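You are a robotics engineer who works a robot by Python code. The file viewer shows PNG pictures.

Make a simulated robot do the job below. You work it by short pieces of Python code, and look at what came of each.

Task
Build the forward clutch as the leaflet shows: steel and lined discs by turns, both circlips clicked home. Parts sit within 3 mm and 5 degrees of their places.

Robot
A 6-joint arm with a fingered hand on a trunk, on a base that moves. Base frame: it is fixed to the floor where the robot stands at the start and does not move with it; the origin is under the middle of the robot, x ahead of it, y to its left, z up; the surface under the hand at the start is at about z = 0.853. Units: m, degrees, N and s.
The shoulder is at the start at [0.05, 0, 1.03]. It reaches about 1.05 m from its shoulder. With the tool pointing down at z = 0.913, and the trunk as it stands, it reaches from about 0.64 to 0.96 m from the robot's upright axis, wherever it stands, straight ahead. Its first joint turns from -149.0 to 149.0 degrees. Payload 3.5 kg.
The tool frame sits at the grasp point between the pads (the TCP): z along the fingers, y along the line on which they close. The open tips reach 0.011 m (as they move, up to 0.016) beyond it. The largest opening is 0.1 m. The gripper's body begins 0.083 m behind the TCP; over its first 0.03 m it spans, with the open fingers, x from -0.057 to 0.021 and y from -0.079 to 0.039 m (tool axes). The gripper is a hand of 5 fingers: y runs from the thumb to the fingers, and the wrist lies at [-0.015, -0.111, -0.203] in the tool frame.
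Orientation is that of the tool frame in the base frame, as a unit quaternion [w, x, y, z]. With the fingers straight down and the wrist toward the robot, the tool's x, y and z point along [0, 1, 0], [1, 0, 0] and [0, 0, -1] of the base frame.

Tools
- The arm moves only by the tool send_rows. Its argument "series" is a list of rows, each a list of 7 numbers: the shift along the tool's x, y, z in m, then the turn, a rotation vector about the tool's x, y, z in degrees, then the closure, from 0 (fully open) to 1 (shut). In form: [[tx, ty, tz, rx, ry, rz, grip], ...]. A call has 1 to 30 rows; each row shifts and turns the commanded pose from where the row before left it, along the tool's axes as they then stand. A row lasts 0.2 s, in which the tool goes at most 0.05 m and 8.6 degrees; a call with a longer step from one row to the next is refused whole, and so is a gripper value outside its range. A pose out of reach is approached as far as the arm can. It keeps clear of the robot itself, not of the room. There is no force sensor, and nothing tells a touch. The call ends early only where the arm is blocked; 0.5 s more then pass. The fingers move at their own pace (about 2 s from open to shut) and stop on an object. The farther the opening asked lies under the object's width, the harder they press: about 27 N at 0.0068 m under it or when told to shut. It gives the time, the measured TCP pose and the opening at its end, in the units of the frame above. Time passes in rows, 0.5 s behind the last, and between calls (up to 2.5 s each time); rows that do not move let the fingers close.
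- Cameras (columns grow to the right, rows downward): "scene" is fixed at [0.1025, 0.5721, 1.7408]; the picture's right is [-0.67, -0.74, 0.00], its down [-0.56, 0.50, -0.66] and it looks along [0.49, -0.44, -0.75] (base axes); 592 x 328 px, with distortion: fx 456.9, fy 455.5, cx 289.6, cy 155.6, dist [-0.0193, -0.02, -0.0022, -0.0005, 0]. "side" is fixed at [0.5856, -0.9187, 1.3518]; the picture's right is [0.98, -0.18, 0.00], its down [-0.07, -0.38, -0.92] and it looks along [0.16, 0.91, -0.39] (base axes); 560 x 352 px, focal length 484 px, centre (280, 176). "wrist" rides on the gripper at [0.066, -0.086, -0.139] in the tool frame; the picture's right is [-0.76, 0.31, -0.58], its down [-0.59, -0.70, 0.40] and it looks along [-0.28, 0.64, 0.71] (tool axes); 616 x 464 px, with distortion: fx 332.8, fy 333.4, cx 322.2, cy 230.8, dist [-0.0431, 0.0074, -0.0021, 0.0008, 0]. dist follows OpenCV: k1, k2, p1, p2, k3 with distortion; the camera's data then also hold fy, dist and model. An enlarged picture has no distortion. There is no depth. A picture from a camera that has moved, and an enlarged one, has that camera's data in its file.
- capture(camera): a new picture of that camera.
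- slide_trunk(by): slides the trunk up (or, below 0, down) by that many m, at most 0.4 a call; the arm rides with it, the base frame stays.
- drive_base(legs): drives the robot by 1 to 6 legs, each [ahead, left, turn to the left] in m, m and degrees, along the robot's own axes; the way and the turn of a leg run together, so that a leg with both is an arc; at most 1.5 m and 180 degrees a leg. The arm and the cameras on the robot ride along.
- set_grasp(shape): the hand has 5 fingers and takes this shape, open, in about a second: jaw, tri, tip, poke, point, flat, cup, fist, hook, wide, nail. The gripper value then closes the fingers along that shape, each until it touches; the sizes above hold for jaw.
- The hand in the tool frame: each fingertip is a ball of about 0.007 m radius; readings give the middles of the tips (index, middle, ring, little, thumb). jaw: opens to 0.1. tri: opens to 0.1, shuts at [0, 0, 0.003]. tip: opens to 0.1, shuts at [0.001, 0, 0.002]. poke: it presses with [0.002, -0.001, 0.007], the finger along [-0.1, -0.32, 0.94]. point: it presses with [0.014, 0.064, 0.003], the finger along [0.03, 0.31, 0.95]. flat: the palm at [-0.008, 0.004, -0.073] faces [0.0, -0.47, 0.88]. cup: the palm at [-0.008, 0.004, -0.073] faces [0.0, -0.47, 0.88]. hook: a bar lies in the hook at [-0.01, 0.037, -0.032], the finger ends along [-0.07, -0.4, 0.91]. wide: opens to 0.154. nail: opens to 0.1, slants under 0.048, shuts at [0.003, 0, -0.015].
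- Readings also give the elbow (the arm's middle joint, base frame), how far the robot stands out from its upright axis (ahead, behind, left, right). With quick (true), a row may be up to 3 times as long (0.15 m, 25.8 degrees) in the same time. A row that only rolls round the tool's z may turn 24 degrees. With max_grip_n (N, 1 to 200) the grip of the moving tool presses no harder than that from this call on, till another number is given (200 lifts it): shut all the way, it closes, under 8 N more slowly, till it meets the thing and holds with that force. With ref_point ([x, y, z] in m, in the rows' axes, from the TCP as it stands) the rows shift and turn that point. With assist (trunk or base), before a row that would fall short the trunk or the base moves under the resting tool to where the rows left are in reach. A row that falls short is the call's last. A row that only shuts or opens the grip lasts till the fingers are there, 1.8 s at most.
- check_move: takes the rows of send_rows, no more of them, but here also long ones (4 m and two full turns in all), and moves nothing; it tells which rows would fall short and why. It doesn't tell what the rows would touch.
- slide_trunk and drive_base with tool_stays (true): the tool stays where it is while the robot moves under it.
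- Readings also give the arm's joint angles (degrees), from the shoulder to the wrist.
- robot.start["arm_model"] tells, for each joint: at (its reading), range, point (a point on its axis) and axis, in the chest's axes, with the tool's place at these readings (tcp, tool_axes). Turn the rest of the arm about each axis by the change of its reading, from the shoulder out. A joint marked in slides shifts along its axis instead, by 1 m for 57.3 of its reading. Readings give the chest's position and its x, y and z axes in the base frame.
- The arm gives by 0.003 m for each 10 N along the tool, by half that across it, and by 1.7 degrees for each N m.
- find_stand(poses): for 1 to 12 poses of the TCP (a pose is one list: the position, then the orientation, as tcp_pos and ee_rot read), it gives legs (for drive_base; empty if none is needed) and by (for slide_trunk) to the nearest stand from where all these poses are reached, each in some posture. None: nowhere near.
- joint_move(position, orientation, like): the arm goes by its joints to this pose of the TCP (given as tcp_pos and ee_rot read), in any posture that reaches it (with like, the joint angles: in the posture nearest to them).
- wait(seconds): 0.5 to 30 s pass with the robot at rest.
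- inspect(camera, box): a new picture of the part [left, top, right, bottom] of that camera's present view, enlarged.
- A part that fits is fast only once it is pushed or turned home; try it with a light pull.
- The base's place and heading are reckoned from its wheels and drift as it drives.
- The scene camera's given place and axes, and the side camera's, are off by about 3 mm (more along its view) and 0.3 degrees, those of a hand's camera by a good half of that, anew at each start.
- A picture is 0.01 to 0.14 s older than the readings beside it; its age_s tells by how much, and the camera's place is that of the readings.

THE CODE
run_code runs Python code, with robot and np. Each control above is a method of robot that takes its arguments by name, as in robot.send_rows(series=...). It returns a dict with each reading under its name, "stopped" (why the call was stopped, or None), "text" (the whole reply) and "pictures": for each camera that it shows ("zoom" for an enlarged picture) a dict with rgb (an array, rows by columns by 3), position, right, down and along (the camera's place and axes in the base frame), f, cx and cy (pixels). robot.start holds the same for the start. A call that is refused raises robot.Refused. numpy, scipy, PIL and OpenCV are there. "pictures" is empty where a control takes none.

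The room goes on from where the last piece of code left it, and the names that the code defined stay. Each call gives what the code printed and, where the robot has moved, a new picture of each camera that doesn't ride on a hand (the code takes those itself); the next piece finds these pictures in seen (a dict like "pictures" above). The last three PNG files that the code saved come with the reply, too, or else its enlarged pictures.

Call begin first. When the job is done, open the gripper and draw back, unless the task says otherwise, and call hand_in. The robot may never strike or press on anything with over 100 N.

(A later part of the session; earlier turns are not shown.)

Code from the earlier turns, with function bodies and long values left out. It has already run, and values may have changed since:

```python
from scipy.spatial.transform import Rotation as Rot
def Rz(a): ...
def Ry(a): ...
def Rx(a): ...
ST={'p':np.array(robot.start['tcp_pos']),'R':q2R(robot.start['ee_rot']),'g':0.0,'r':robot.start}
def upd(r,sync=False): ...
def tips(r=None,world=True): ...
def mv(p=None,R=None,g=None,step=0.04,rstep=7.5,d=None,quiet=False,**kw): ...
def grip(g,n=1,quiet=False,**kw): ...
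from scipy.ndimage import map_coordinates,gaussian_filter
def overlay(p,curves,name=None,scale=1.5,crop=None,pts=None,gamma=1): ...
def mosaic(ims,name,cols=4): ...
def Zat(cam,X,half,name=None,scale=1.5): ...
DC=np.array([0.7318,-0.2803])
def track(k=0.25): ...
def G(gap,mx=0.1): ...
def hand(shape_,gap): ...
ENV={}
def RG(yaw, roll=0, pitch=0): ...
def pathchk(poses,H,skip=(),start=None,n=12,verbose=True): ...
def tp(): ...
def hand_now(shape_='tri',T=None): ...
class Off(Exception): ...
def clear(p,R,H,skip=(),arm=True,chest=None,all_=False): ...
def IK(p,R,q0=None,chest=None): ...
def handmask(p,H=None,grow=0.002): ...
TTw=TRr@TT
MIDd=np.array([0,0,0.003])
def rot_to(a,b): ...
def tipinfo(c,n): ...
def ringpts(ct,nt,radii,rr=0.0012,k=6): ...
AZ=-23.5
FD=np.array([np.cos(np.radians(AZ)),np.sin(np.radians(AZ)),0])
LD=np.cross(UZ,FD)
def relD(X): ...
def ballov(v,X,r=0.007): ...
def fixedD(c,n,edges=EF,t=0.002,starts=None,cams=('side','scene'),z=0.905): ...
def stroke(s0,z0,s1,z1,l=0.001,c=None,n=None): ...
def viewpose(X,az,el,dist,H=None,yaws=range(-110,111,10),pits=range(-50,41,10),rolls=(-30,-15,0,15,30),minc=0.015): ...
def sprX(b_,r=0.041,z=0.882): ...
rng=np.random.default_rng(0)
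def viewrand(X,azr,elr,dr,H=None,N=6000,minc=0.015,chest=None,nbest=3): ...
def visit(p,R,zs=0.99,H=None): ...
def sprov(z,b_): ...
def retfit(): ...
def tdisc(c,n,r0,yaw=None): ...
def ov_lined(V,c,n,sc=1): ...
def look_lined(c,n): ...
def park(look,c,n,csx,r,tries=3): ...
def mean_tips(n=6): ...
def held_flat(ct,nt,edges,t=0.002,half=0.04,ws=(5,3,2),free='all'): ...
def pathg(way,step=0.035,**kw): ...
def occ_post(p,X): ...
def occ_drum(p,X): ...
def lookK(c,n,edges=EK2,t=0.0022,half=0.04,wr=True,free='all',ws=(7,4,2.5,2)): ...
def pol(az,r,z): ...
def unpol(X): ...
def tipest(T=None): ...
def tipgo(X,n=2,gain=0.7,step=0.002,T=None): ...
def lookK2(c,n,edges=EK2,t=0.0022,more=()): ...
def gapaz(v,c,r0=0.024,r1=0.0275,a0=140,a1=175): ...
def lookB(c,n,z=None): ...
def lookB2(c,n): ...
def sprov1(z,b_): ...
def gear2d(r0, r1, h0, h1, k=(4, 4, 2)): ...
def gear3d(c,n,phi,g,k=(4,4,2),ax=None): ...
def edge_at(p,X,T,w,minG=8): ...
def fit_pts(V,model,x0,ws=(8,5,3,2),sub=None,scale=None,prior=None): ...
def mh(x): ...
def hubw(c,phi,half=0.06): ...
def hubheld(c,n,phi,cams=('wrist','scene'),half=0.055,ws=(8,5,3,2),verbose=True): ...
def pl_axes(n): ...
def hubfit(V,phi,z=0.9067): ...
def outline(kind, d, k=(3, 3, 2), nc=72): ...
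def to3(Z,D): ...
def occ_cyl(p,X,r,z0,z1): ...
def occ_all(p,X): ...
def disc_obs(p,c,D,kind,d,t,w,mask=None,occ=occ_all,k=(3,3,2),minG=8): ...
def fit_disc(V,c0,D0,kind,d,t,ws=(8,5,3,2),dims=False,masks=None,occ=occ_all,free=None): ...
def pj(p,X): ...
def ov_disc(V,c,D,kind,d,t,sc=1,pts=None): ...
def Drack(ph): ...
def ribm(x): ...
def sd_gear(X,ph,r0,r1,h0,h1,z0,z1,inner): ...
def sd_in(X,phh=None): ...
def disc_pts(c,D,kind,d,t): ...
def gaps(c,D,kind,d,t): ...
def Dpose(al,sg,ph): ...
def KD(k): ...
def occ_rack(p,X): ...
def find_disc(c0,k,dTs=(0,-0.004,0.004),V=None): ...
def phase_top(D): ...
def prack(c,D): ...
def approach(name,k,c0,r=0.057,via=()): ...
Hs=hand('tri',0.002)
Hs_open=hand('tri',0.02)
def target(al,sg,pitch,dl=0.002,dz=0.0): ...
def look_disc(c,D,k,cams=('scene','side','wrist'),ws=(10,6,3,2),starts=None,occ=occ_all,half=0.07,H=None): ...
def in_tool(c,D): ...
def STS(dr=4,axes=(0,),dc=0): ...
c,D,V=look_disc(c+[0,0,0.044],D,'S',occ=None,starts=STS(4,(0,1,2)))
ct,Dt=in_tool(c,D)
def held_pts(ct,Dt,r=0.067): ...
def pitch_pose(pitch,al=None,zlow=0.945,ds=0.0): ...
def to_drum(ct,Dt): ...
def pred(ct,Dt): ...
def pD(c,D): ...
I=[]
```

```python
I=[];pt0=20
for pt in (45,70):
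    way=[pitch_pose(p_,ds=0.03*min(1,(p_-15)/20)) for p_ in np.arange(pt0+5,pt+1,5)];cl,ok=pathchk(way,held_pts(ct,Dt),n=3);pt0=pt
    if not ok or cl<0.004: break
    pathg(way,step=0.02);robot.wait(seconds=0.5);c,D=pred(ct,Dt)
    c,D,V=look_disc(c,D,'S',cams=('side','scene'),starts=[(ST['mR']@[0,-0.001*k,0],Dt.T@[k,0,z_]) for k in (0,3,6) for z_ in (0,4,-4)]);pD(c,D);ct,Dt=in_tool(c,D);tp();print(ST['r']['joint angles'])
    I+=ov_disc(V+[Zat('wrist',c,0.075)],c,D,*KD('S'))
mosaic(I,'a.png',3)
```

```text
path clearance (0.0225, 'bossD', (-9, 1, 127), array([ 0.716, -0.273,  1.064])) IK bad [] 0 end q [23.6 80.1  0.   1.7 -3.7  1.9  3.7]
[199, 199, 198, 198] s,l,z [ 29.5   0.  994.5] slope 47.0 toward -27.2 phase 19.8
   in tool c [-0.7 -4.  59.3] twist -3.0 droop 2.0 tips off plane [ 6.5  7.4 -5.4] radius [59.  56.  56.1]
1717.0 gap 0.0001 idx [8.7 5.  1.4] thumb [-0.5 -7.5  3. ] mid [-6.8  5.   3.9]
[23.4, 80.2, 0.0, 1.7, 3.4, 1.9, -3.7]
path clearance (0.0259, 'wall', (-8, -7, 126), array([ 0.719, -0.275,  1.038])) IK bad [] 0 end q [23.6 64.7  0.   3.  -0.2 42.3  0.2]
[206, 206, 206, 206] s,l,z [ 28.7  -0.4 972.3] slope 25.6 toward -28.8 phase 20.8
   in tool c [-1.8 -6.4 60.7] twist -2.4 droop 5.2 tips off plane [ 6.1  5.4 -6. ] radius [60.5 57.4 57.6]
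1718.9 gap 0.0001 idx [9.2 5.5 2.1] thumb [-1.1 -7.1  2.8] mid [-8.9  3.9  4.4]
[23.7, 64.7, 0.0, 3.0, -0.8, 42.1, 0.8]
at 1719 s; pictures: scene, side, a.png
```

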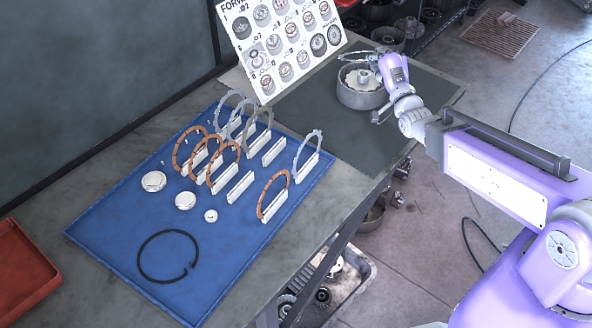

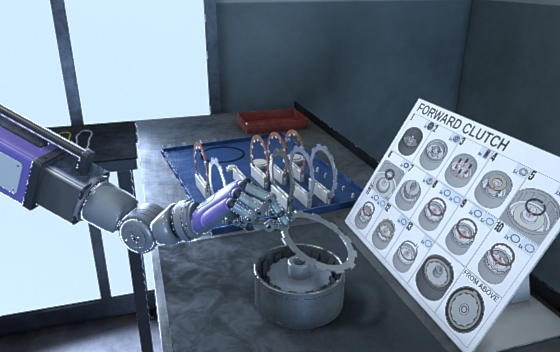

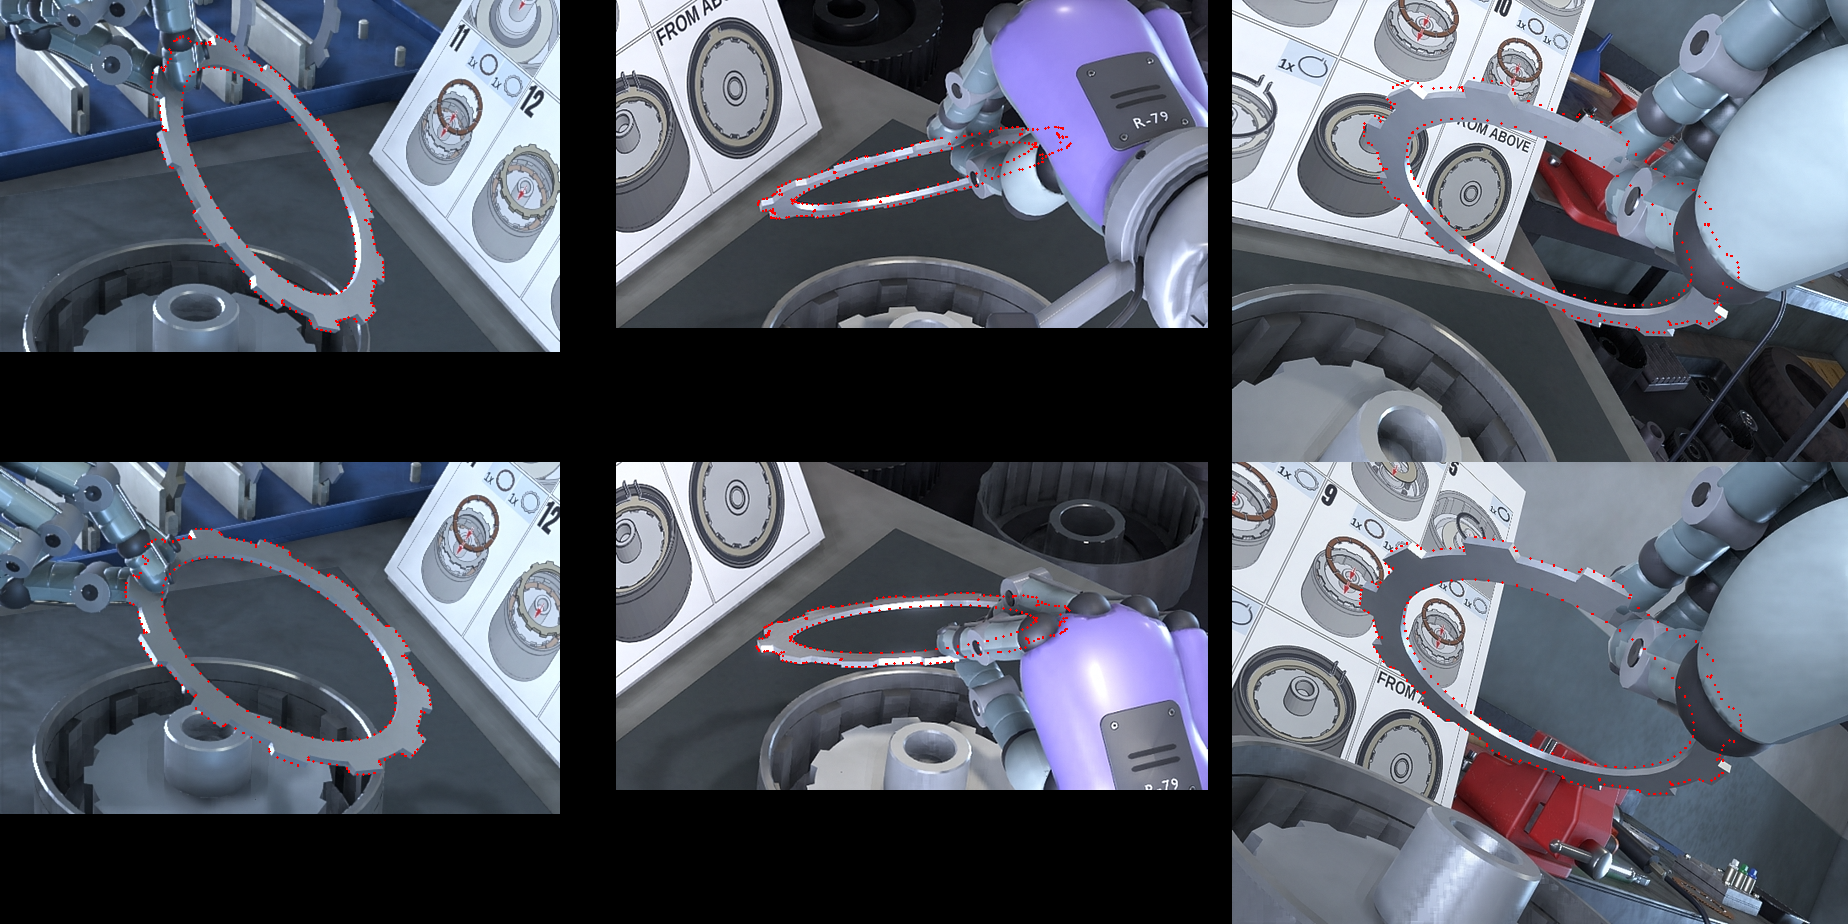

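```python
for z in (0.945,0.94,0.936,0.933,0.931,0.930):
    print(z,[(dl,min(gaps(np.r_[DC,z]+dl*1e-3*Rz(-8)[:,0],Dpose(-8,25.5,7),*KD('S')).values())) for dl in (0,1,2,3,4,5)])
def dsl(D): n=D[:,2];return np.r_[n[:2],0]/np.linalg.norm(n[:2])
def move_disc(c,D,ct_,dph=0,step=0.003,Q=None):
    Q=Rz(dph) if Q is None else Q;mv(ct_+Q@(ST['p']-c),Q@ST['R'],step=step,rstep=4,quiet=True);return ct_,Q@D
def lookI(c,D,k,cams=('side','scene'),wide=False):
    st=STS(3,(0,1,2),0.002) if wide else [(np.zeros(3),np.zeros(3)),(0.0015*LD,np.zeros(3)),(-0.0015*LD,np.zeros(3))]
    c,D,V=look_disc(c,D,k,cams=cams,starts=st,half=0.06,ws=(9,5,3,2));s=pD(c,D);return c,D,V,s
c,D=move_disc(c,D,np.r_[DC,0.972]+0.012*FD,dph=16,step=0.008)
c,D,V,s=lookI(c,D,'S',wide=True)
c,D=move_disc(c,D,np.r_[DC,0.955]+0.0015*dsl(D),dph=7-s[2],step=0.005)
c,D,V,s=lookI(c,D,'S',wide=True);ct,Dt=in_tool(c,D);tp();print(ST['r']['joint angles'],clear(ST['mp'],ST['mR'],Hs,all_=True))
mosaic(ov_disc(V+[Zat('wrist',c,0.075)],c,D,*KD('S'),sc=1.5),'a.png',2)
```

```text
0.945 [(0, 5.8), (1, 5.13), (2, 4.3), (3, 3.38), (4, 2.45), (5, 1.53)]
0.94 [(0, 4.16), (1, 3.49), (2, 2.8), (3, 2.07), (4, 1.35), (5, 0.64)]
0.936 [(0, 2.88), (1, 2.57), (2, 1.97), (3, 1.35), (4, 0.72), (5, 0.09)]
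0.933 [(0, 2.57), (1, 2.5), (2, 1.96), (3, 1.35), (4, 0.72), (5, 0.08)]
0.931 [(0, 0.57), (1, 0.57), (2, 0.57), (3, 0.57), (4, 0.57), (5, 0.08)]
0.93 [(0, -0.43), (1, -0.43), (2, -0.43), (3, -0.43), (4, -0.43), (5, 0.08)]
[169, 169, 168, 168] s,l,z [ 13.    0.  971.9] slope 25.7 toward -13.3 phase 6.2
[117, 116, 104, 103] s,l,z [  0.1  -0.3 953.6] slope 29.7 toward -16.5 phase 6.2
   in tool c [-0.1 -7.4 59.9] twist -5.0 droop 9.3 tips off plane [ 3.   2.9 -7.8] radius [59.5 57.2 56.1]
1721.9 gap 0.0008 idx [9.  5.9 2.5] thumb [-0.6 -6.1  3.3] mid [-8.9  3.9  4.4]
[33.3, 62.9, 0.0, 3.3, -33.8, 51.1, 31.1] [(0.0404, 'wall', (0, -22, -23)), (0.0506, 'bossD', (0, -8, 3)), (0.0512, 'ribs', (0, -22, -23)), (0.0575, 'hubD', (0, -15, -10))]
at 1722 s; pictures: scene, side, a.png
```

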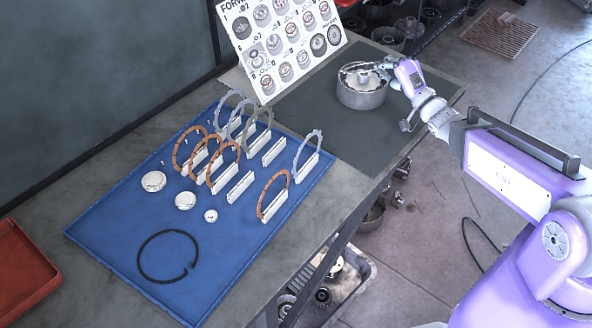

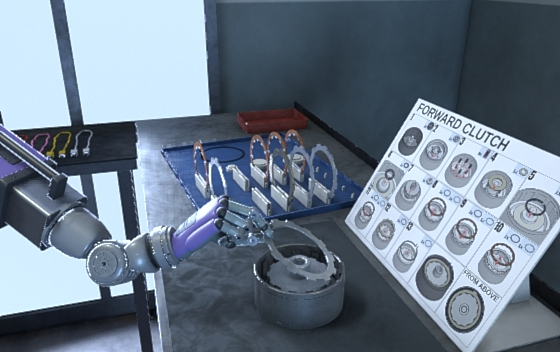

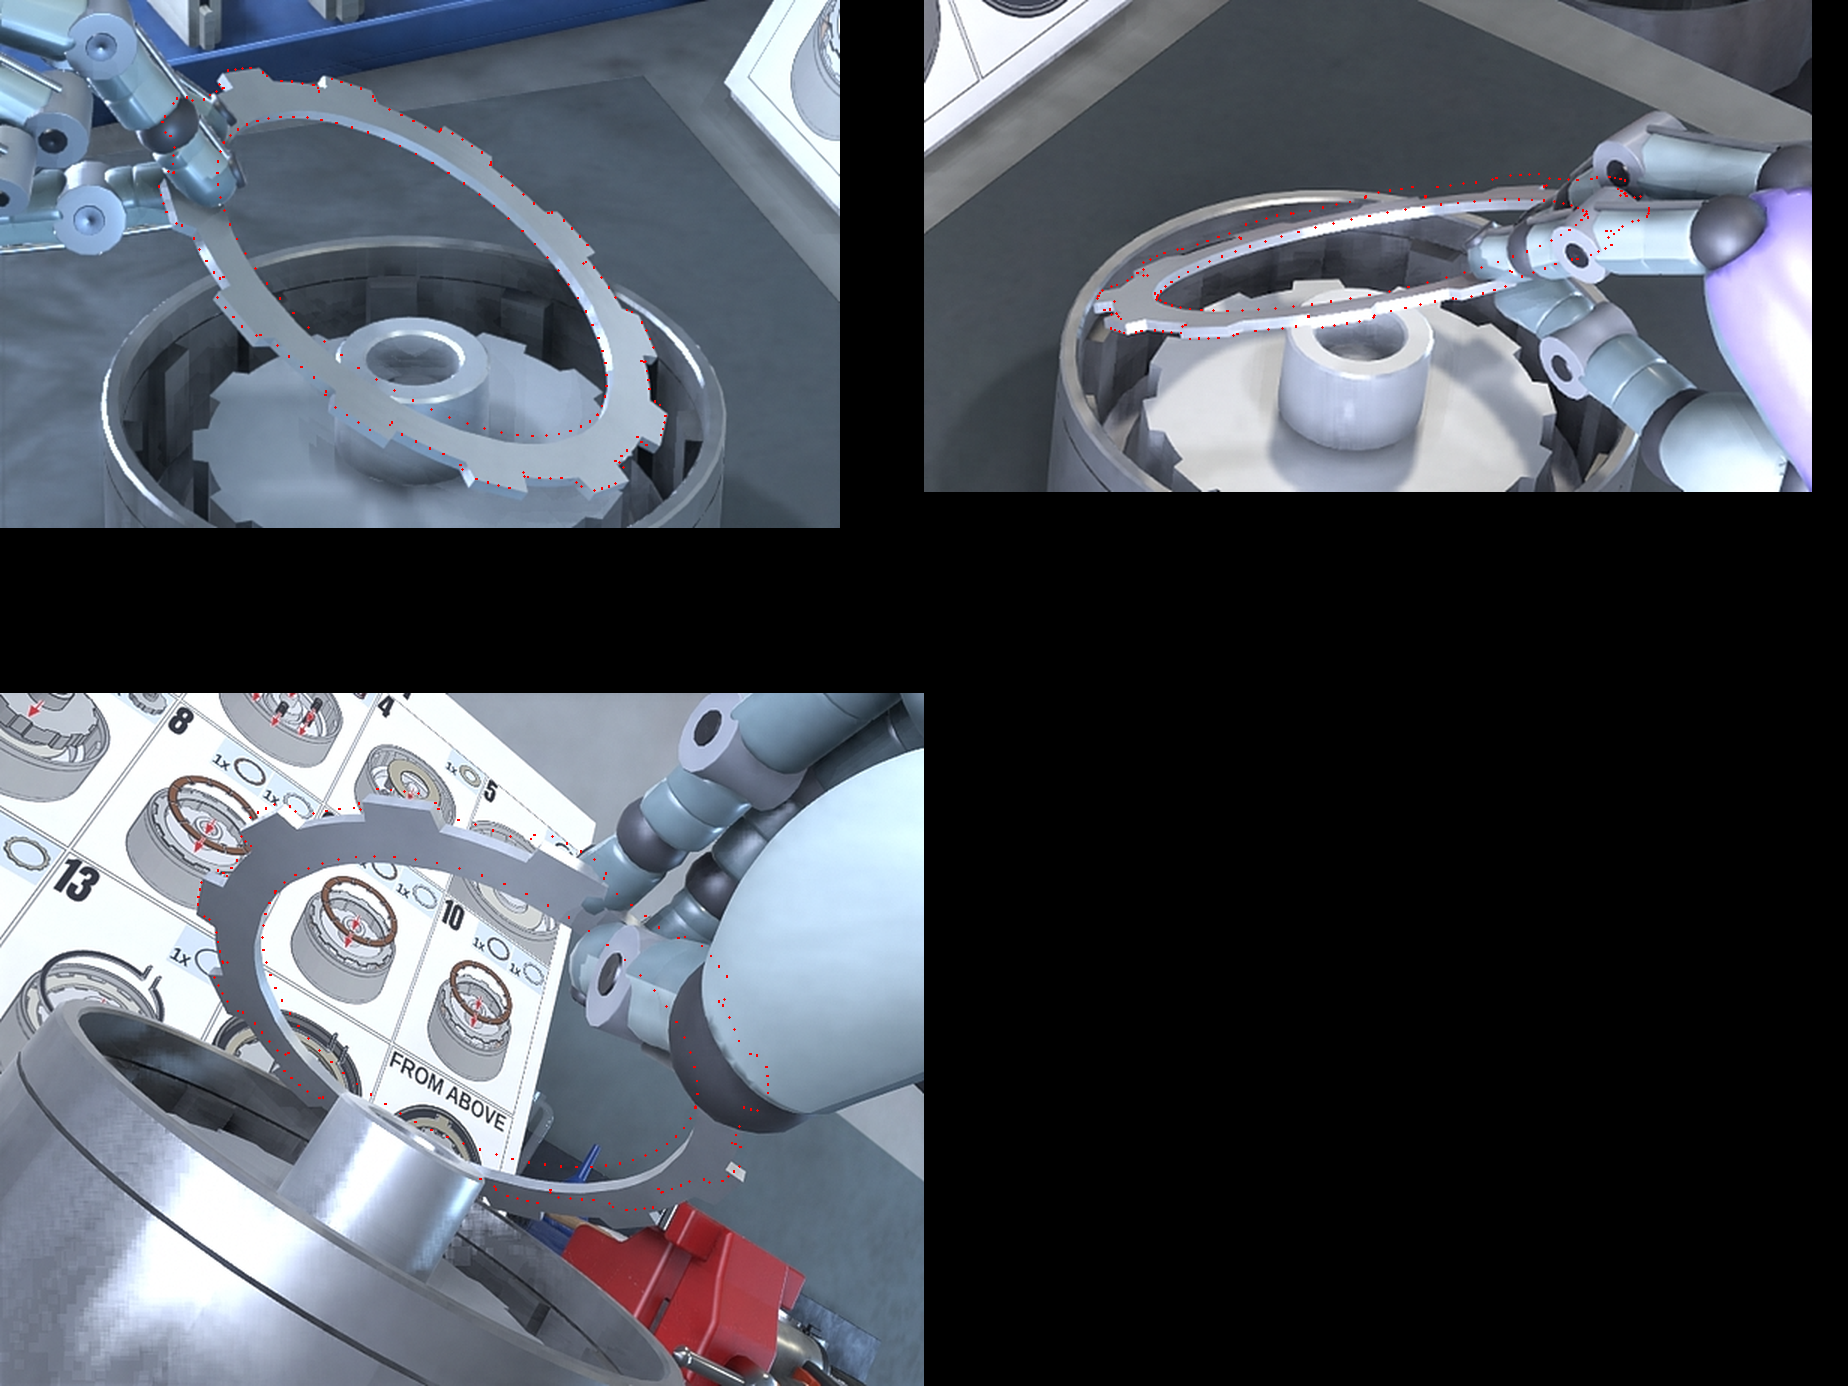

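```python
def refit(V,c,D,k,N=14,sd=(0.002,2.5),ws=(10,6,3,2),rounds=2,occ=occ_all):
    ms=[handmask(p) for p in V];best=fit_disc(V,c,D,*KD(k),ws=ws,masks=ms,occ=occ);sc=[]
    for r_ in range(rounds):
        c0,D0=best[:2]
        for i in range(N):
            b=fit_disc(V,c0+rng.normal(0,sd[0],3)/(1+r_),D0@Rot.from_rotvec(rng.normal(0,sd[1],3)/(1+r_),degrees=True).as_matrix(),*KD(k),ws=ws,masks=ms,occ=occ);sc.append(int(b[2]))
            if b[2]>best[2]: best=b
    print(sorted(sc)[::-1][:5],end=' ');return best[0],best[1]
import time;t0=time.time()
c,D=refit(V,c,D,'S');pD(c,D);print(time.time()-t0)
I=ov_disc(V,c,D,*KD('S'),sc=1.5)
upd(robot.wait(seconds=2));V=[Zat(q,c,0.06) for q in ('side','scene')];c,D=refit(V,c,D,'S');s=pD(c,D);ct,Dt=in_tool(c,D)
mosaic(I+ov_disc(V,c,D,*KD('S'),sc=1.5),'a.png',2)
```

```text
[223, 223, 222, 222, 222] s,l,z [  0.2   0.3 952.2] slope 30.3 toward -18.8 phase 6.8
5.286644458770752
[209, 209, 207, 207, 206] s,l,z [  0.2   0.2 951.6] slope 30.4 toward -18.8 phase 6.9
   in tool c [ 0.5 -9.  60.9] twist -6.2 droop 9.5 tips off plane [ 4.   4.3 -6.6] radius [60.7 58.5 57.3]
at 1724 s; pictures: scene, side, a.png
```

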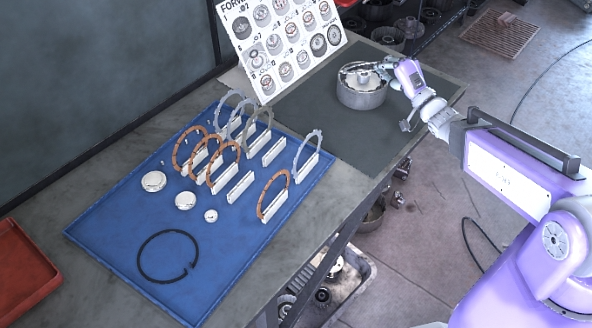

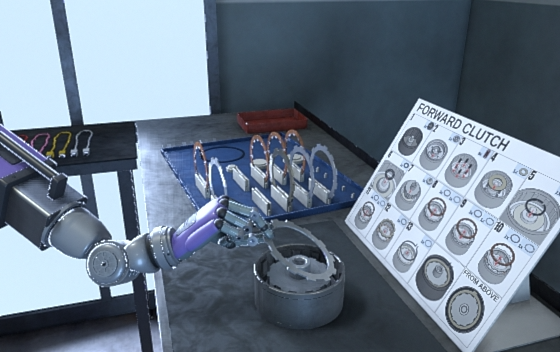

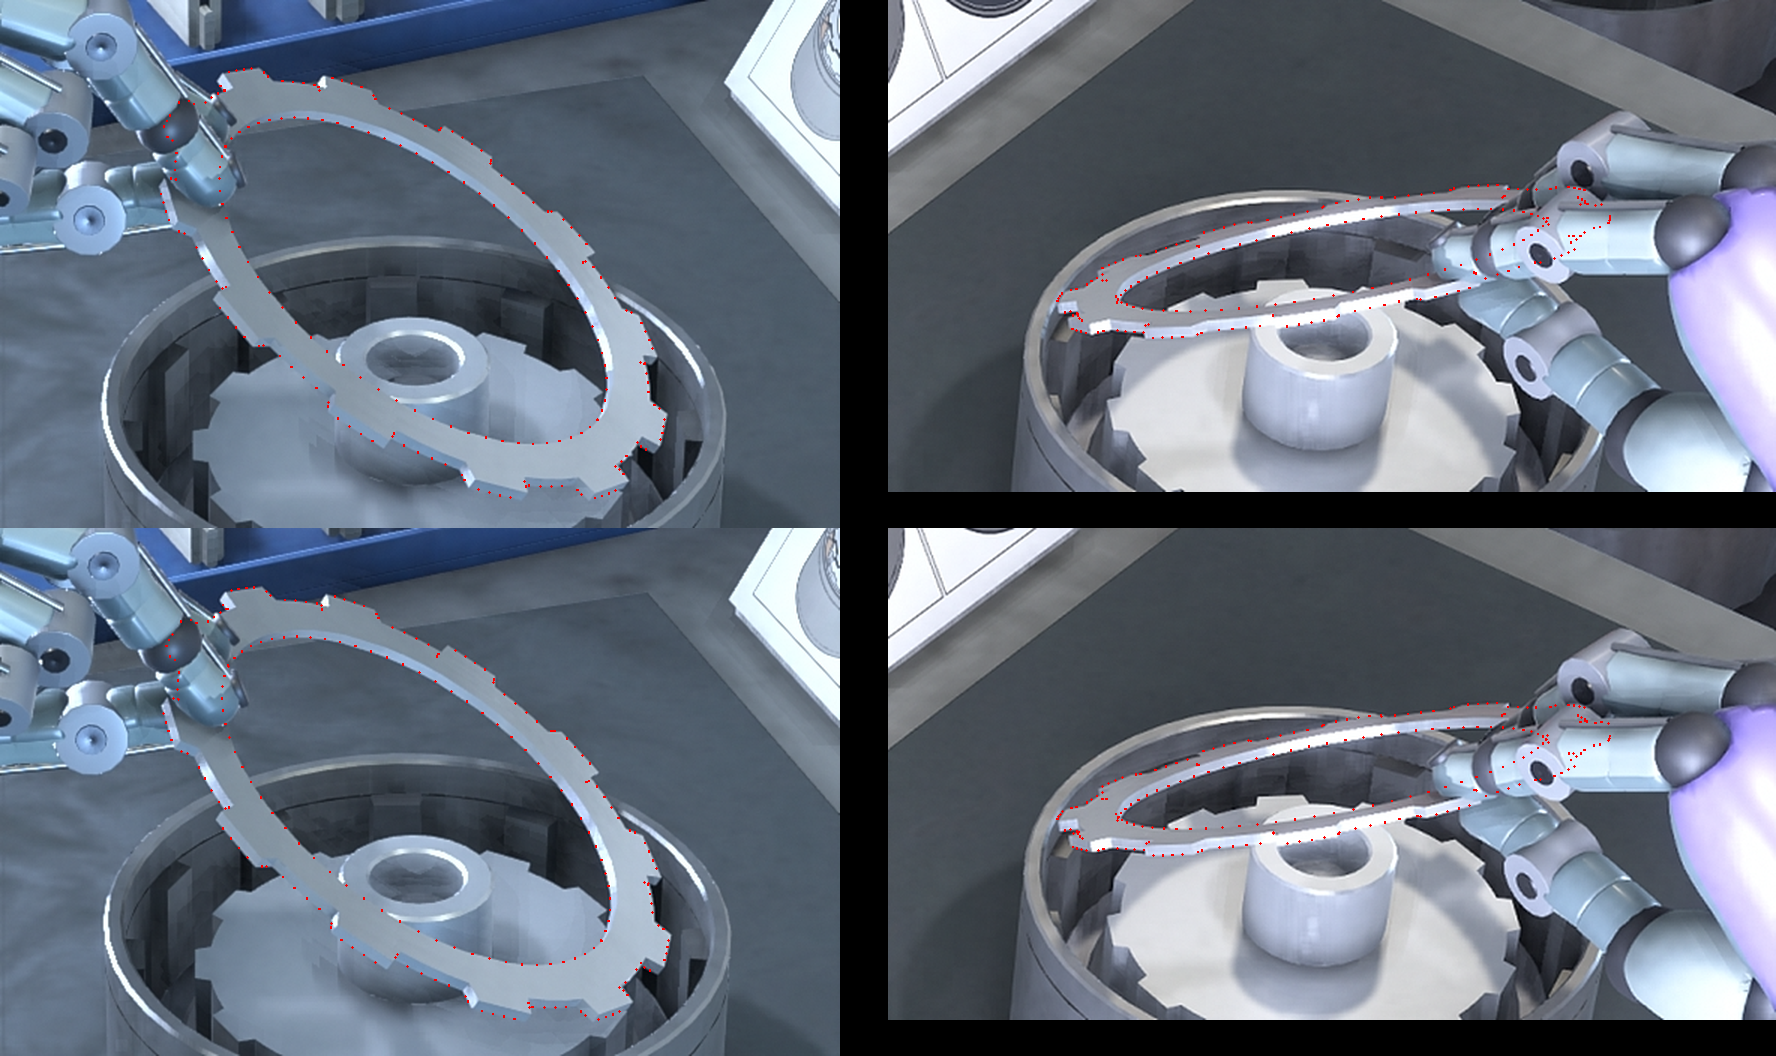

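```python
def lookI(c,D,k,N=6,rounds=2,sd=(0.0015,2.0),z=None):
    X=np.r_[DC,c[2] if z is None else z] if np.linalg.norm(c[:2]-DC)<0.012 else c
    V=[Zat('side',X,0.052),Zat('scene',X,0.052)];c,D=refit(V,c,D,k,N=N,rounds=rounds,sd=sd);s=pD(c,D);return c,D,V,s
def zrest(D,t=0.0025,rb=0.0525): sg=np.arccos(D[2,2]);return 0.9067+rb*np.sin(sg)+t/2*np.cos(sg)
for dz,dl in ((0.010,0.002),(0.004,0.003),(0.001,0.003)):
    tgt=np.r_[DC,zrest(D)+dz]+dl*dsl(D);tgt[:2]=c[:2]+0.75*(tgt-c)[:2]
    c,D=move_disc(c,D,tgt,dph=(7-s[2])*0.7 if abs(7-s[2])>0.5 else 0,step=0.002);c,D,V,s=lookI(c,D,'S');print('    ',gaps(c,D,*KD('S')))
ct,Dt=in_tool(c,D);tp();print(clear(ST['mp'],ST['mR'],Hs_open,all_=True))
mosaic(ov_disc(V,c,D,*KD('S'),sc=1.5),'a.png',2)
```

```text
[158, 158, 158, 157, 157] s,l,z [  0.3   1.2 942.8] slope 31.3 toward -24.8 phase 5.2
     {'wall': 4.03, 'rib': 5.09, 'hub': 3.52, 'pack': 25.36}
[67, 66, 63, 62, 60] s,l,z [  0.8  -1.1 938.3] slope 28.3 toward -15.1 phase 7.7
     {'wall': 3.24, 'rib': 3.27, 'hub': 3.87, 'pack': 23.91}
[63, 58, 57, 56, 56] s,l,z [  3.1  -0.4 934.6] slope 26.9 toward -21.1 phase 7.2
     {'wall': 0.87, 'rib': 1.91, 'hub': 3.14, 'pack': 21.66}
   in tool c [ -0.2 -11.7  59.5] twist -7.0 droop 5.8 tips off plane [ 9.6 10.5 -0.9] radius [60.4 57.  57. ]
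1727.3 gap 0.0003 idx [9.8 5.2 1.5] thumb [ 0.3 -6.8  2.7] mid [-8.7  3.5  4.2]
[(0.0179, 'wall', (0, -28, -17)), (0.0285, 'ribs', (0, -28, -17)), (0.0333, 'bossD', (0, -17, 3)), (0.0345, 'hubD', (0, -21, -4))]
at 1727 s; pictures: scene, side, a.png
```

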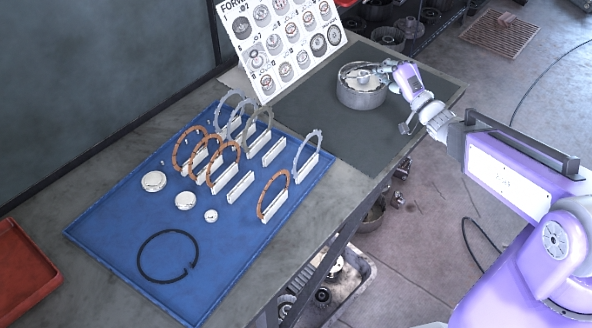

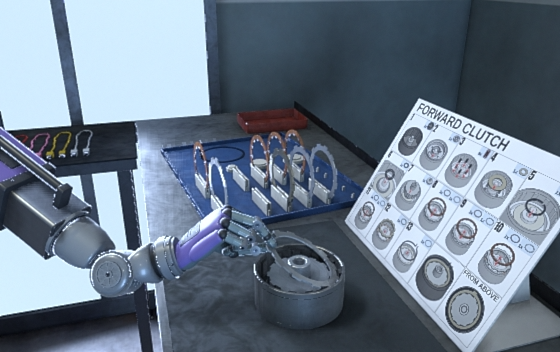

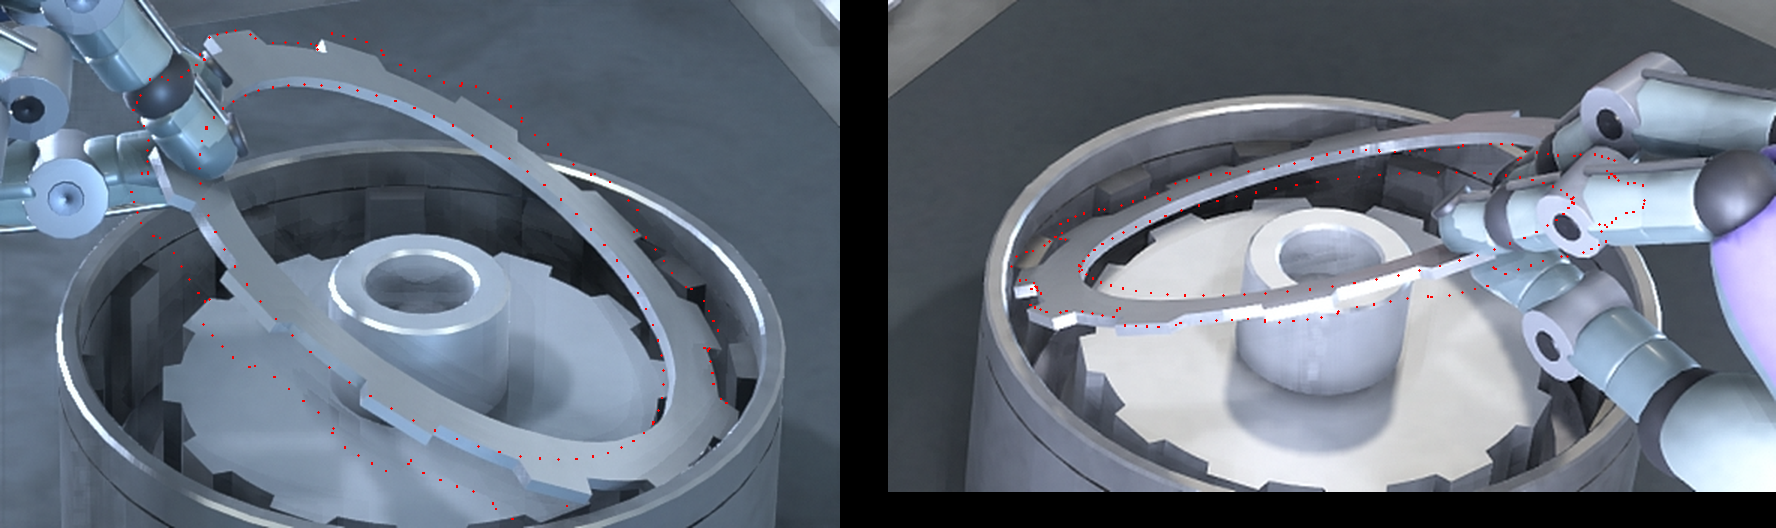

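```python
def gradimg(p):
    if 'gx' not in p:
        g=gaussian_filter(p['rgb'].astype(np.float32),(1.2,1.2,0));p['gy'],p['gx']=np.gradient(g,axis=(0,1))
    return p['gx'],p['gy']
def quick_score(V,ms,c,D,k,occ=occ_all,ol=None):
    kind,d,t=KD(k);Z,T,M,kd=ol or outline(kind,d);X0=c+to3(Z,D);T3=to3(T,D);M3=to3(M,D);s=0
    for p,m in zip(V,ms):
        v=np.array(p['position'])-X0;X=X0+np.outer(np.sign(v@D[:,2])*np.where((M3*v).sum(1)>0,-1,1),D[:,2])*t/2
        uv=pj(p,X);tg=pj(p,X+T3*1e-4)-uv;tg/=np.linalg.norm(tg,axis=1,keepdims=True);H,W=m.shape
        ii=np.clip(np.round(uv).astype(int),0,[W-1,H-1]);ok=(m[ii[:,1],ii[:,0]]==0)&(np.abs(ii-uv).max(1)<1)
        gx,gy=gradimg(p);a,b=gx[ii[:,1],ii[:,0]],gy[ii[:,1],ii[:,0]]
        gn=np.linalg.norm(a*tg[:,1:]-b*tg[:,:1],axis=1);gt=np.linalg.norm(a*tg[:,:1]+b*tg[:,1:],axis=1)
        s+=(np.clip(gn-1.5*gt,0,8)*ok).sum()
    return s/8
def held_search(V,k,Dt0,N=2500,top=14,r=0.057,rng_=(15,12,3)):
    ms=[handmask(p) for p in V];T=tips()[[0,1,4]];pin=(T[0]+T[1])/4+T[2]/2;Rh=ST['mR'];ol=outline(*KD(k)[:2])
    Dn=rot_to(Dt0[:,2],np.array([0,1.,0]))@Dt0 if Dt0[1,2]<0.999999 else Dt0;out=[]
    for i in range(N):
        Q=Rx(rng.uniform(-3,rng_[1]+3))@Rz(rng.uniform(-rng_[0],rng_[0]))@Ry(rng.uniform(-rng_[2],rng_[2]));Q=Rh@Q
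        c=pin+Q@np.array([0,0,r])+rng.normal(0,0.0009,3);out.append((quick_score(V,ms,c,Q@Dn,k,ol=ol),c,Q@Dn))
    out.sort(key=lambda o:-o[0]);b=[fit_disc(V,c,D,*KD(k),ws=(8,5,3,2),masks=ms) for _,c,D in out[:top]];b.sort(key=lambda r:-r[2]);print([int(r[2]) for r in b[:5]],end=' ');return b[0][0],b[0][1],b[0][2]
t0=time.time();c,D,sc=held_search(V,'S',Dt);s=pD(c,D);ct,Dt=in_tool(c,D);print(gaps(c,D,*KD('S')),time.time()-t0)
mosaic(ov_disc(V,c,D,*KD('S'),sc=1.5),'a.png',2)
```

```text
[202, 202, 201, 201, 201] s,l,z [  4.9  -0.3 936.6] slope 29.3 toward -9.6 phase 8.3
   in tool c [-0.7 -9.2 60.4] twist -2.0 droop 9.0 tips off plane [ 4.6  4.  -6.7] radius [61.4 58.1 57.4]
{'wall': 0.12, 'rib': 2.23, 'hub': 3.15, 'pack': 21.42} 7.055753707885742
at 1727 s; pictures: a.png
```

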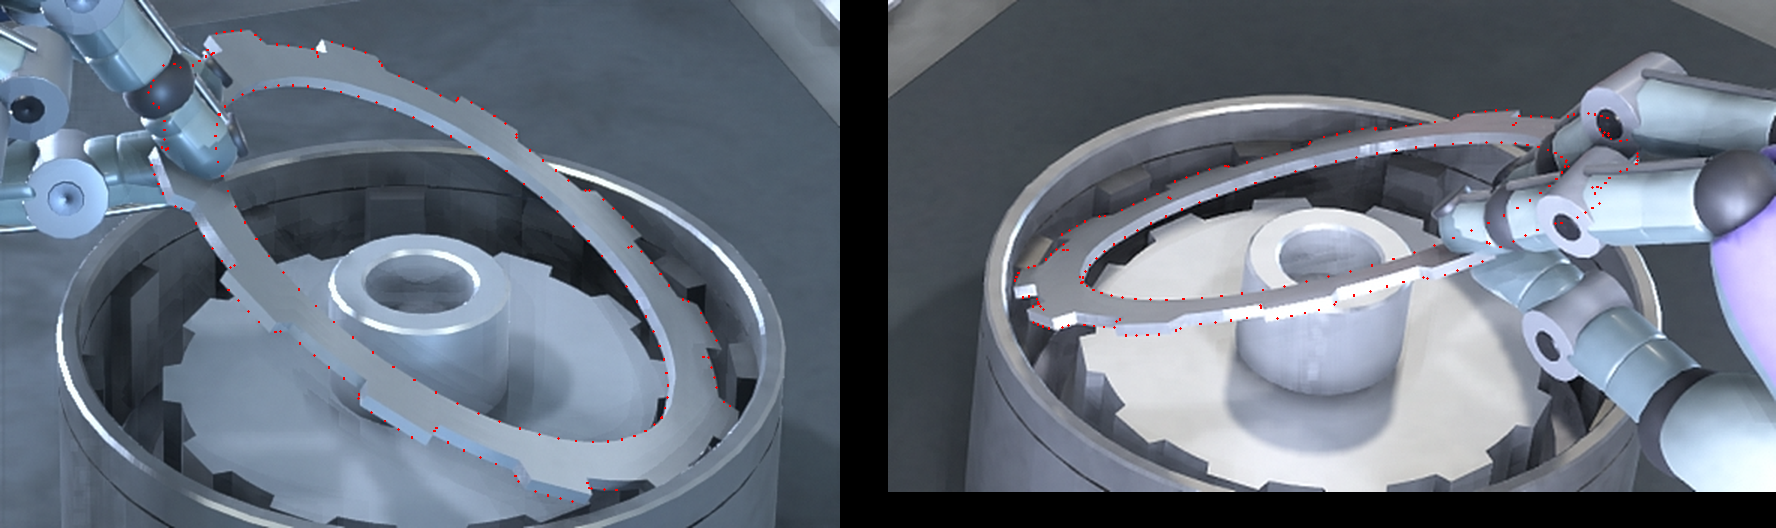

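```python
def lookH(k,Dt,z=0.925,N=1500):
    X=np.r_[DC,z];V=[Zat('side',X,0.052),Zat('scene',X,0.052)];c,D,sc=held_search(V,k,Dt,N=N,top=10);s=pD(c,D);print('    ',gaps(c,D,*KD(k)),end='');ct,Dt=in_tool(c,D);return c,D,V,s,ct,Dt
for dz in (-0.004,-0.004,-0.004):
    tgt=np.r_[DC,c[2]]+0.0028*dsl(D);d=0.7*(tgt-c)+[0,0,dz]-(0.0007*dsl(D) if c[2]<zrest(D)+0.001 else 0)
    c,D=move_disc(c,D,c+d,dph=(7-s[2])*0.6 if abs(7-s[2])>0.6 else 0,step=0.002);c,D,V,s,ct,Dt=lookH('S',Dt)
tp();print(clear(ST['mp'],ST['mR'],Hs_open,all_=True))
mosaic(ov_disc(V,c,D,*KD('S'),sc=1.5),'a.png',2)
```

```text
[177, 177, 177, 177, 177] s,l,z [  3.6   0.5 934.1] slope 28.7 toward -12.9 phase 7.3
     {'wall': 1.2, 'rib': 1.87, 'hub': 1.09, 'pack': 19.38}   in tool c [-1.2 -7.4 61.5] twist -3.2 droop 8.4 tips off plane [ 2.6  2.9 -8. ] radius [60.5 58.7 58.3]
[171, 171, 171, 171, 171] s,l,z [  3.9   0.9 931.3] slope 26.4 toward -14.8 phase 7.4
     {'wall': 0.24, 'rib': 1.68, 'hub': 0.15, 'pack': 18.91}   in tool c [-1.6 -5.1 61.1] twist -3.9 droop 6.0 tips off plane [ 2.7  3.1 -7.9] radius [59.8 57.9 58. ]
[171, 171, 171, 170, 170] s,l,z [  3.1   0.5 928.6] slope 24.0 toward -16.6 phase 7.3
     {'wall': 0.51, 'rib': 1.62, 'hub': -0.6, 'pack': 18.64}   in tool c [-0.6 -4.2 61.4] twist -4.3 droop 3.4 tips off plane [ 4.5  4.9 -6.1] radius [59.7 58.1 58.5]
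1730.1 gap 0.0003 idx [7.9 4.4 2.8] thumb [ 0.3 -6.8  2.7] mid [-8.7  3.5  4.2]
[(0.0066, 'wall', (0, -28, -17)), (0.0173, 'ribs', (0, -28, -17)), (0.0232, 'hubD', (0, -17, 3)), (0.0321, 'bossD', (0, -17, 3))]
at 1730 s; pictures: scene, side, a.png
```

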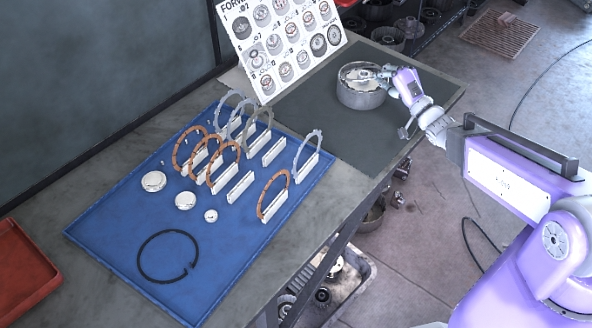

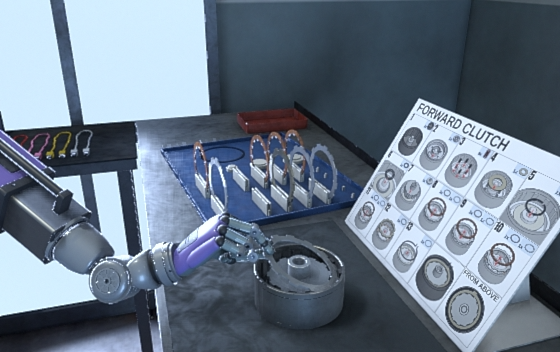

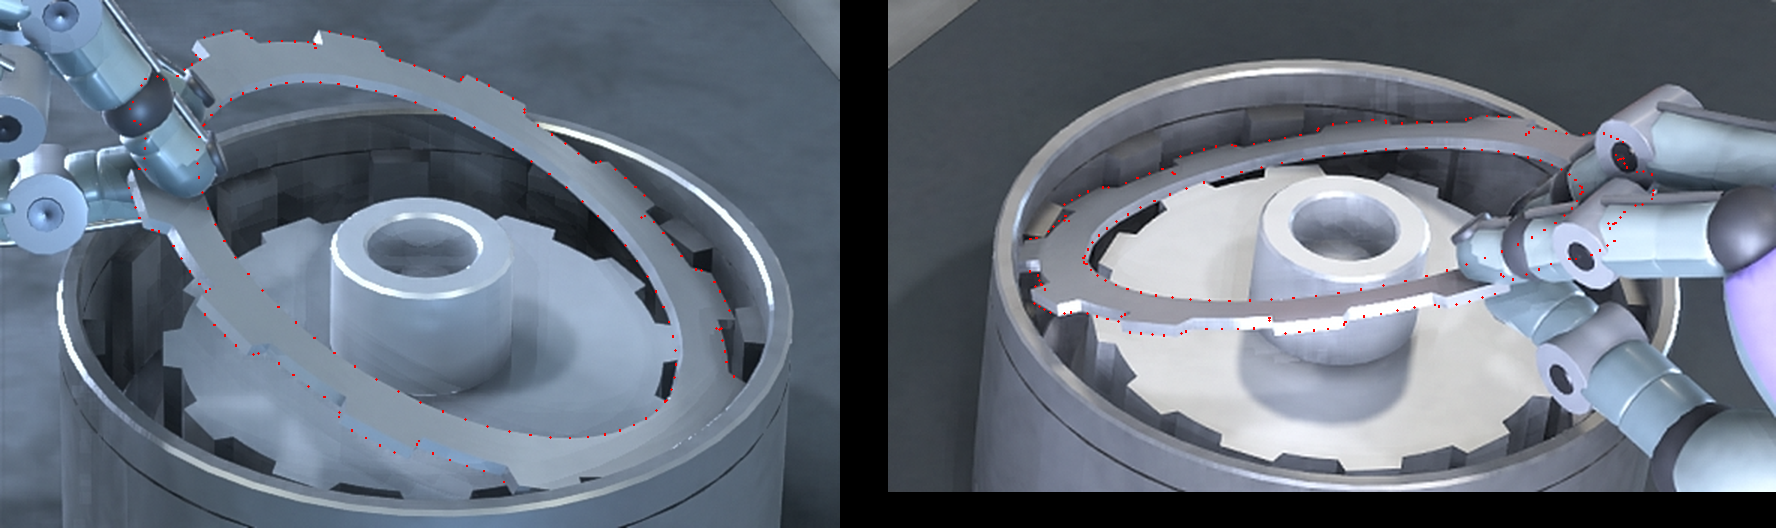

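```python
grip(G(0.012),2,max_grip_n=200);tp()
V=[Zat('side',np.r_[DC,0.92],0.052),Zat('scene',np.r_[DC,0.92],0.052)]
def free_search(V,k,phs=(7,),sl=(0,30),N=3000,top=12,az=None,zr=None,dxy=0.004,occ=occ_all):
    ms=[handmask(p) for p in V];ol=outline(*KD(k)[:2]);out=[]
    for i in range(N):
        sg=rng.uniform(*sl);al=rng.uniform(*(az or (-180,180)));D_=Dpose(al,sg,rng.choice(phs)+rng.normal(0,1.2))
        z=0.908+0.0525*np.sin(np.radians(sg))+rng.uniform(*(zr or (-0.004,0.003)));c_=np.r_[DC+rng.normal(0,dxy/2,2),z];out.append((quick_score(V,ms,c_,D_,k,ol=ol),c_,D_))
    out.sort(key=lambda o:-o[0]);b=[fit_disc(V,c_,D_,*KD(k),ws=(8,5,3,2),masks=ms,occ=occ) for _,c_,D_ in out[:top]];b.sort(key=lambda r:-r[2]);print([int(r[2]) for r in b[:5]],end=' ');pD(*b[0][:2]);print('    ',gaps(*b[0][:2],*KD(k)));return b[0][0],b[0][1]
c,D=free_search(V,'S',sl=(17,26),az=(-35,10))
mosaic(ov_disc(V,c,D,*KD('S'),sc=1.5),'a.png',2);print(clear(ST['mp'],ST['mR'],hand_now(),all_=True))
```

```text
gap 0.0128 tips [0.0074, 0.0124, 0.0037] [-0.0085, 0.0128, 0.0028] [-0.0006, -0.0155, 0.003]
1731.9 gap 0.0128 idx [ 7.4 12.4  3.7] thumb [ -0.6 -15.5   3. ] mid [-8.5 12.8  2.8]
[54, 49, 47, 47, 45] s,l,z [  4.3   0.4 924. ] slope 23.8 toward -4.1 phase 5.7
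     {'wall': -0.93, 'rib': -0.49, 'hub': 0.4, 'pack': 14.35}
[(0.0081, 'wall', (0, -26, -17)), (0.0188, 'ribs', (0, -26, -17)), (0.0249, 'hubD', (-1, -16, 3)), (0.0323, 'bossD', (-1, -16, 3))]
at 1732 s; pictures: scene, side, a.png
```

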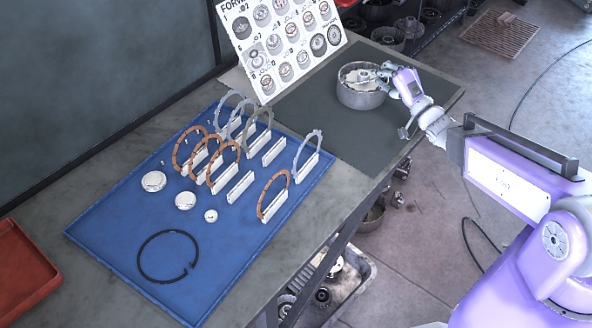

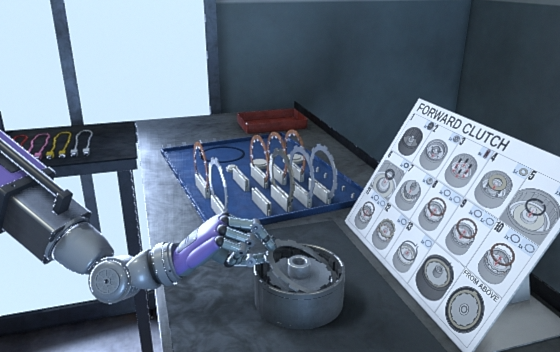

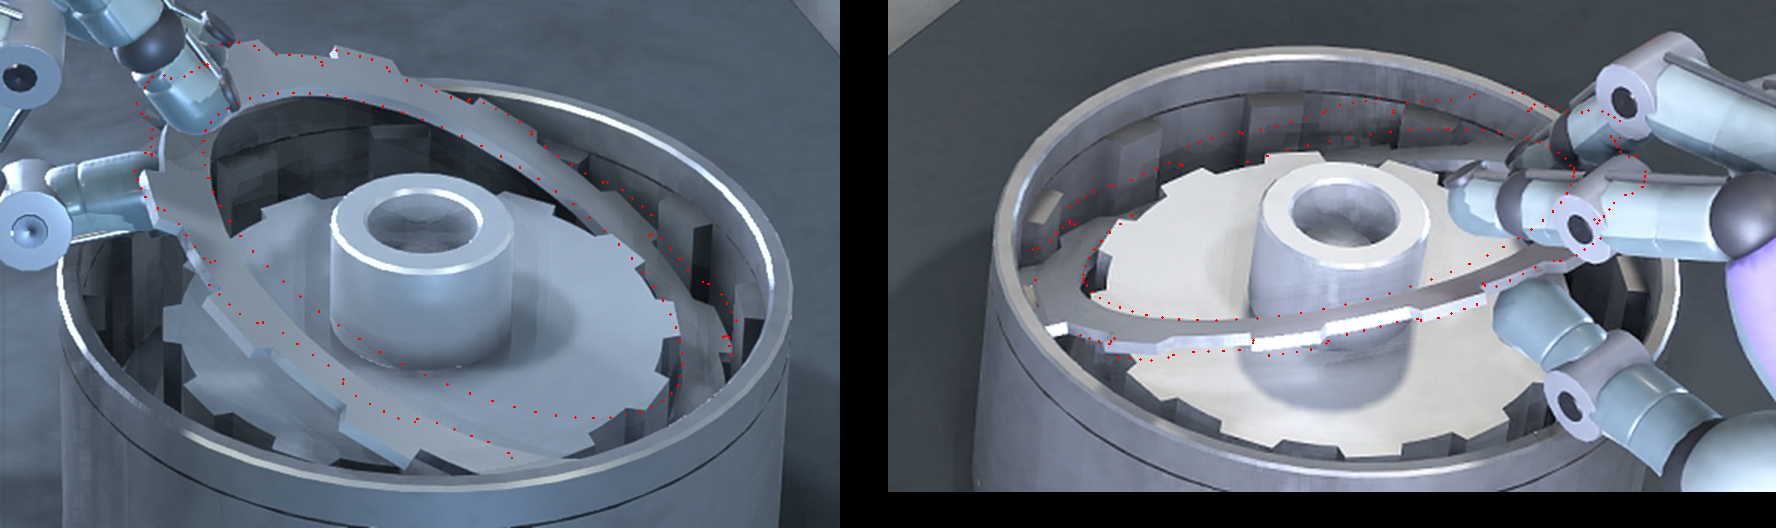

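```python
c,D=free_search(V,'S',sl=(19,30),az=(-55,10),zr=(-0.014,-0.003),N=4000)
mosaic(ov_disc(V,c,D,*KD('S'),sc=1.5),'a.png',2);tipinfo(c,D[:,2])
```

```text
[123, 123, 122, 78, 77] s,l,z [  4.3   1.3 918.7] slope 26.3 toward -15.0 phase 5.5
     {'wall': -0.55, 'rib': -0.49, 'hub': -0.28, 'pack': 6.42}
tips off plane [18.6 20.  -8.6] radius [65.7 66.4 63. ]
at 1732 s; pictures: a.png
```

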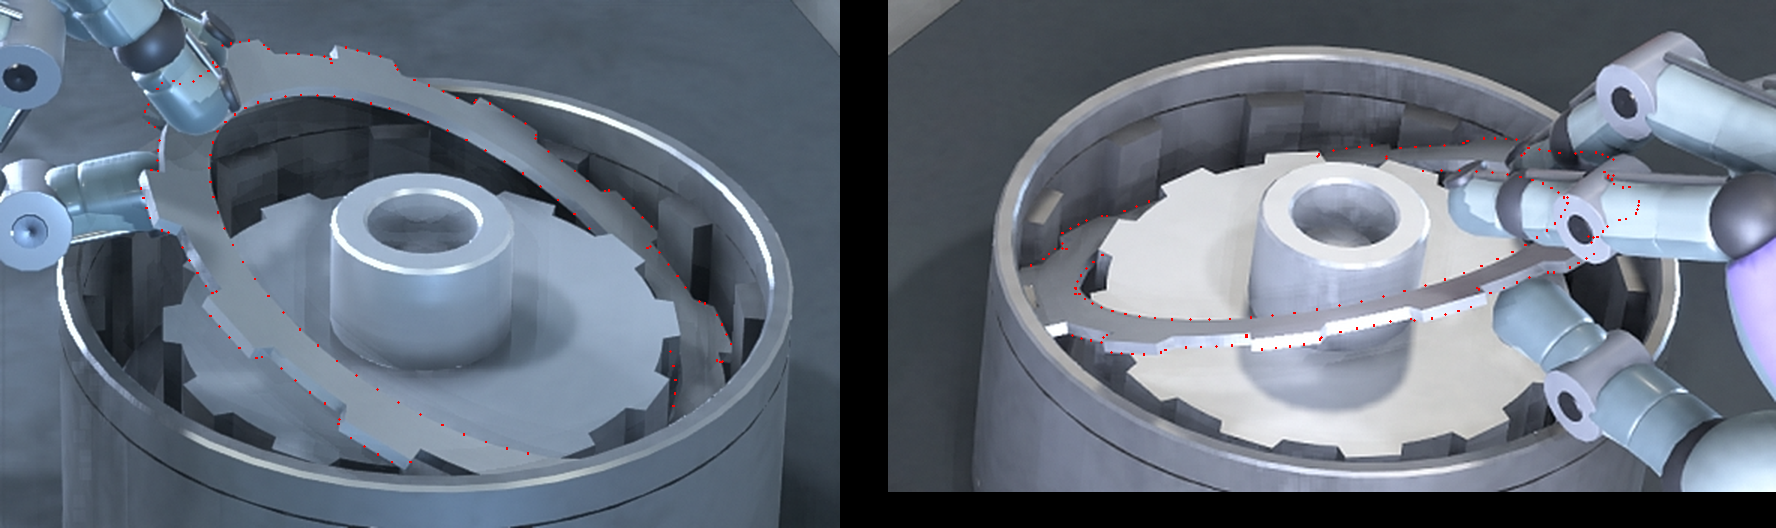

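```python
def heading(): v=ST['R'][:,2].copy();v[2]=0;return v/np.linalg.norm(v)
mv(d=-0.025*heading(),step=0.015,quiet=True);robot.wait(seconds=0.5)
V=[Zat('side',np.r_[DC,0.905],0.052),Zat('scene',np.r_[DC,0.905],0.052)]
mosaic([overlay(v,[],scale=1.5,gamma=0.75) for v in V],'a.png',2)
```

```text
at 1733 s; pictures: scene, side, a.png
```

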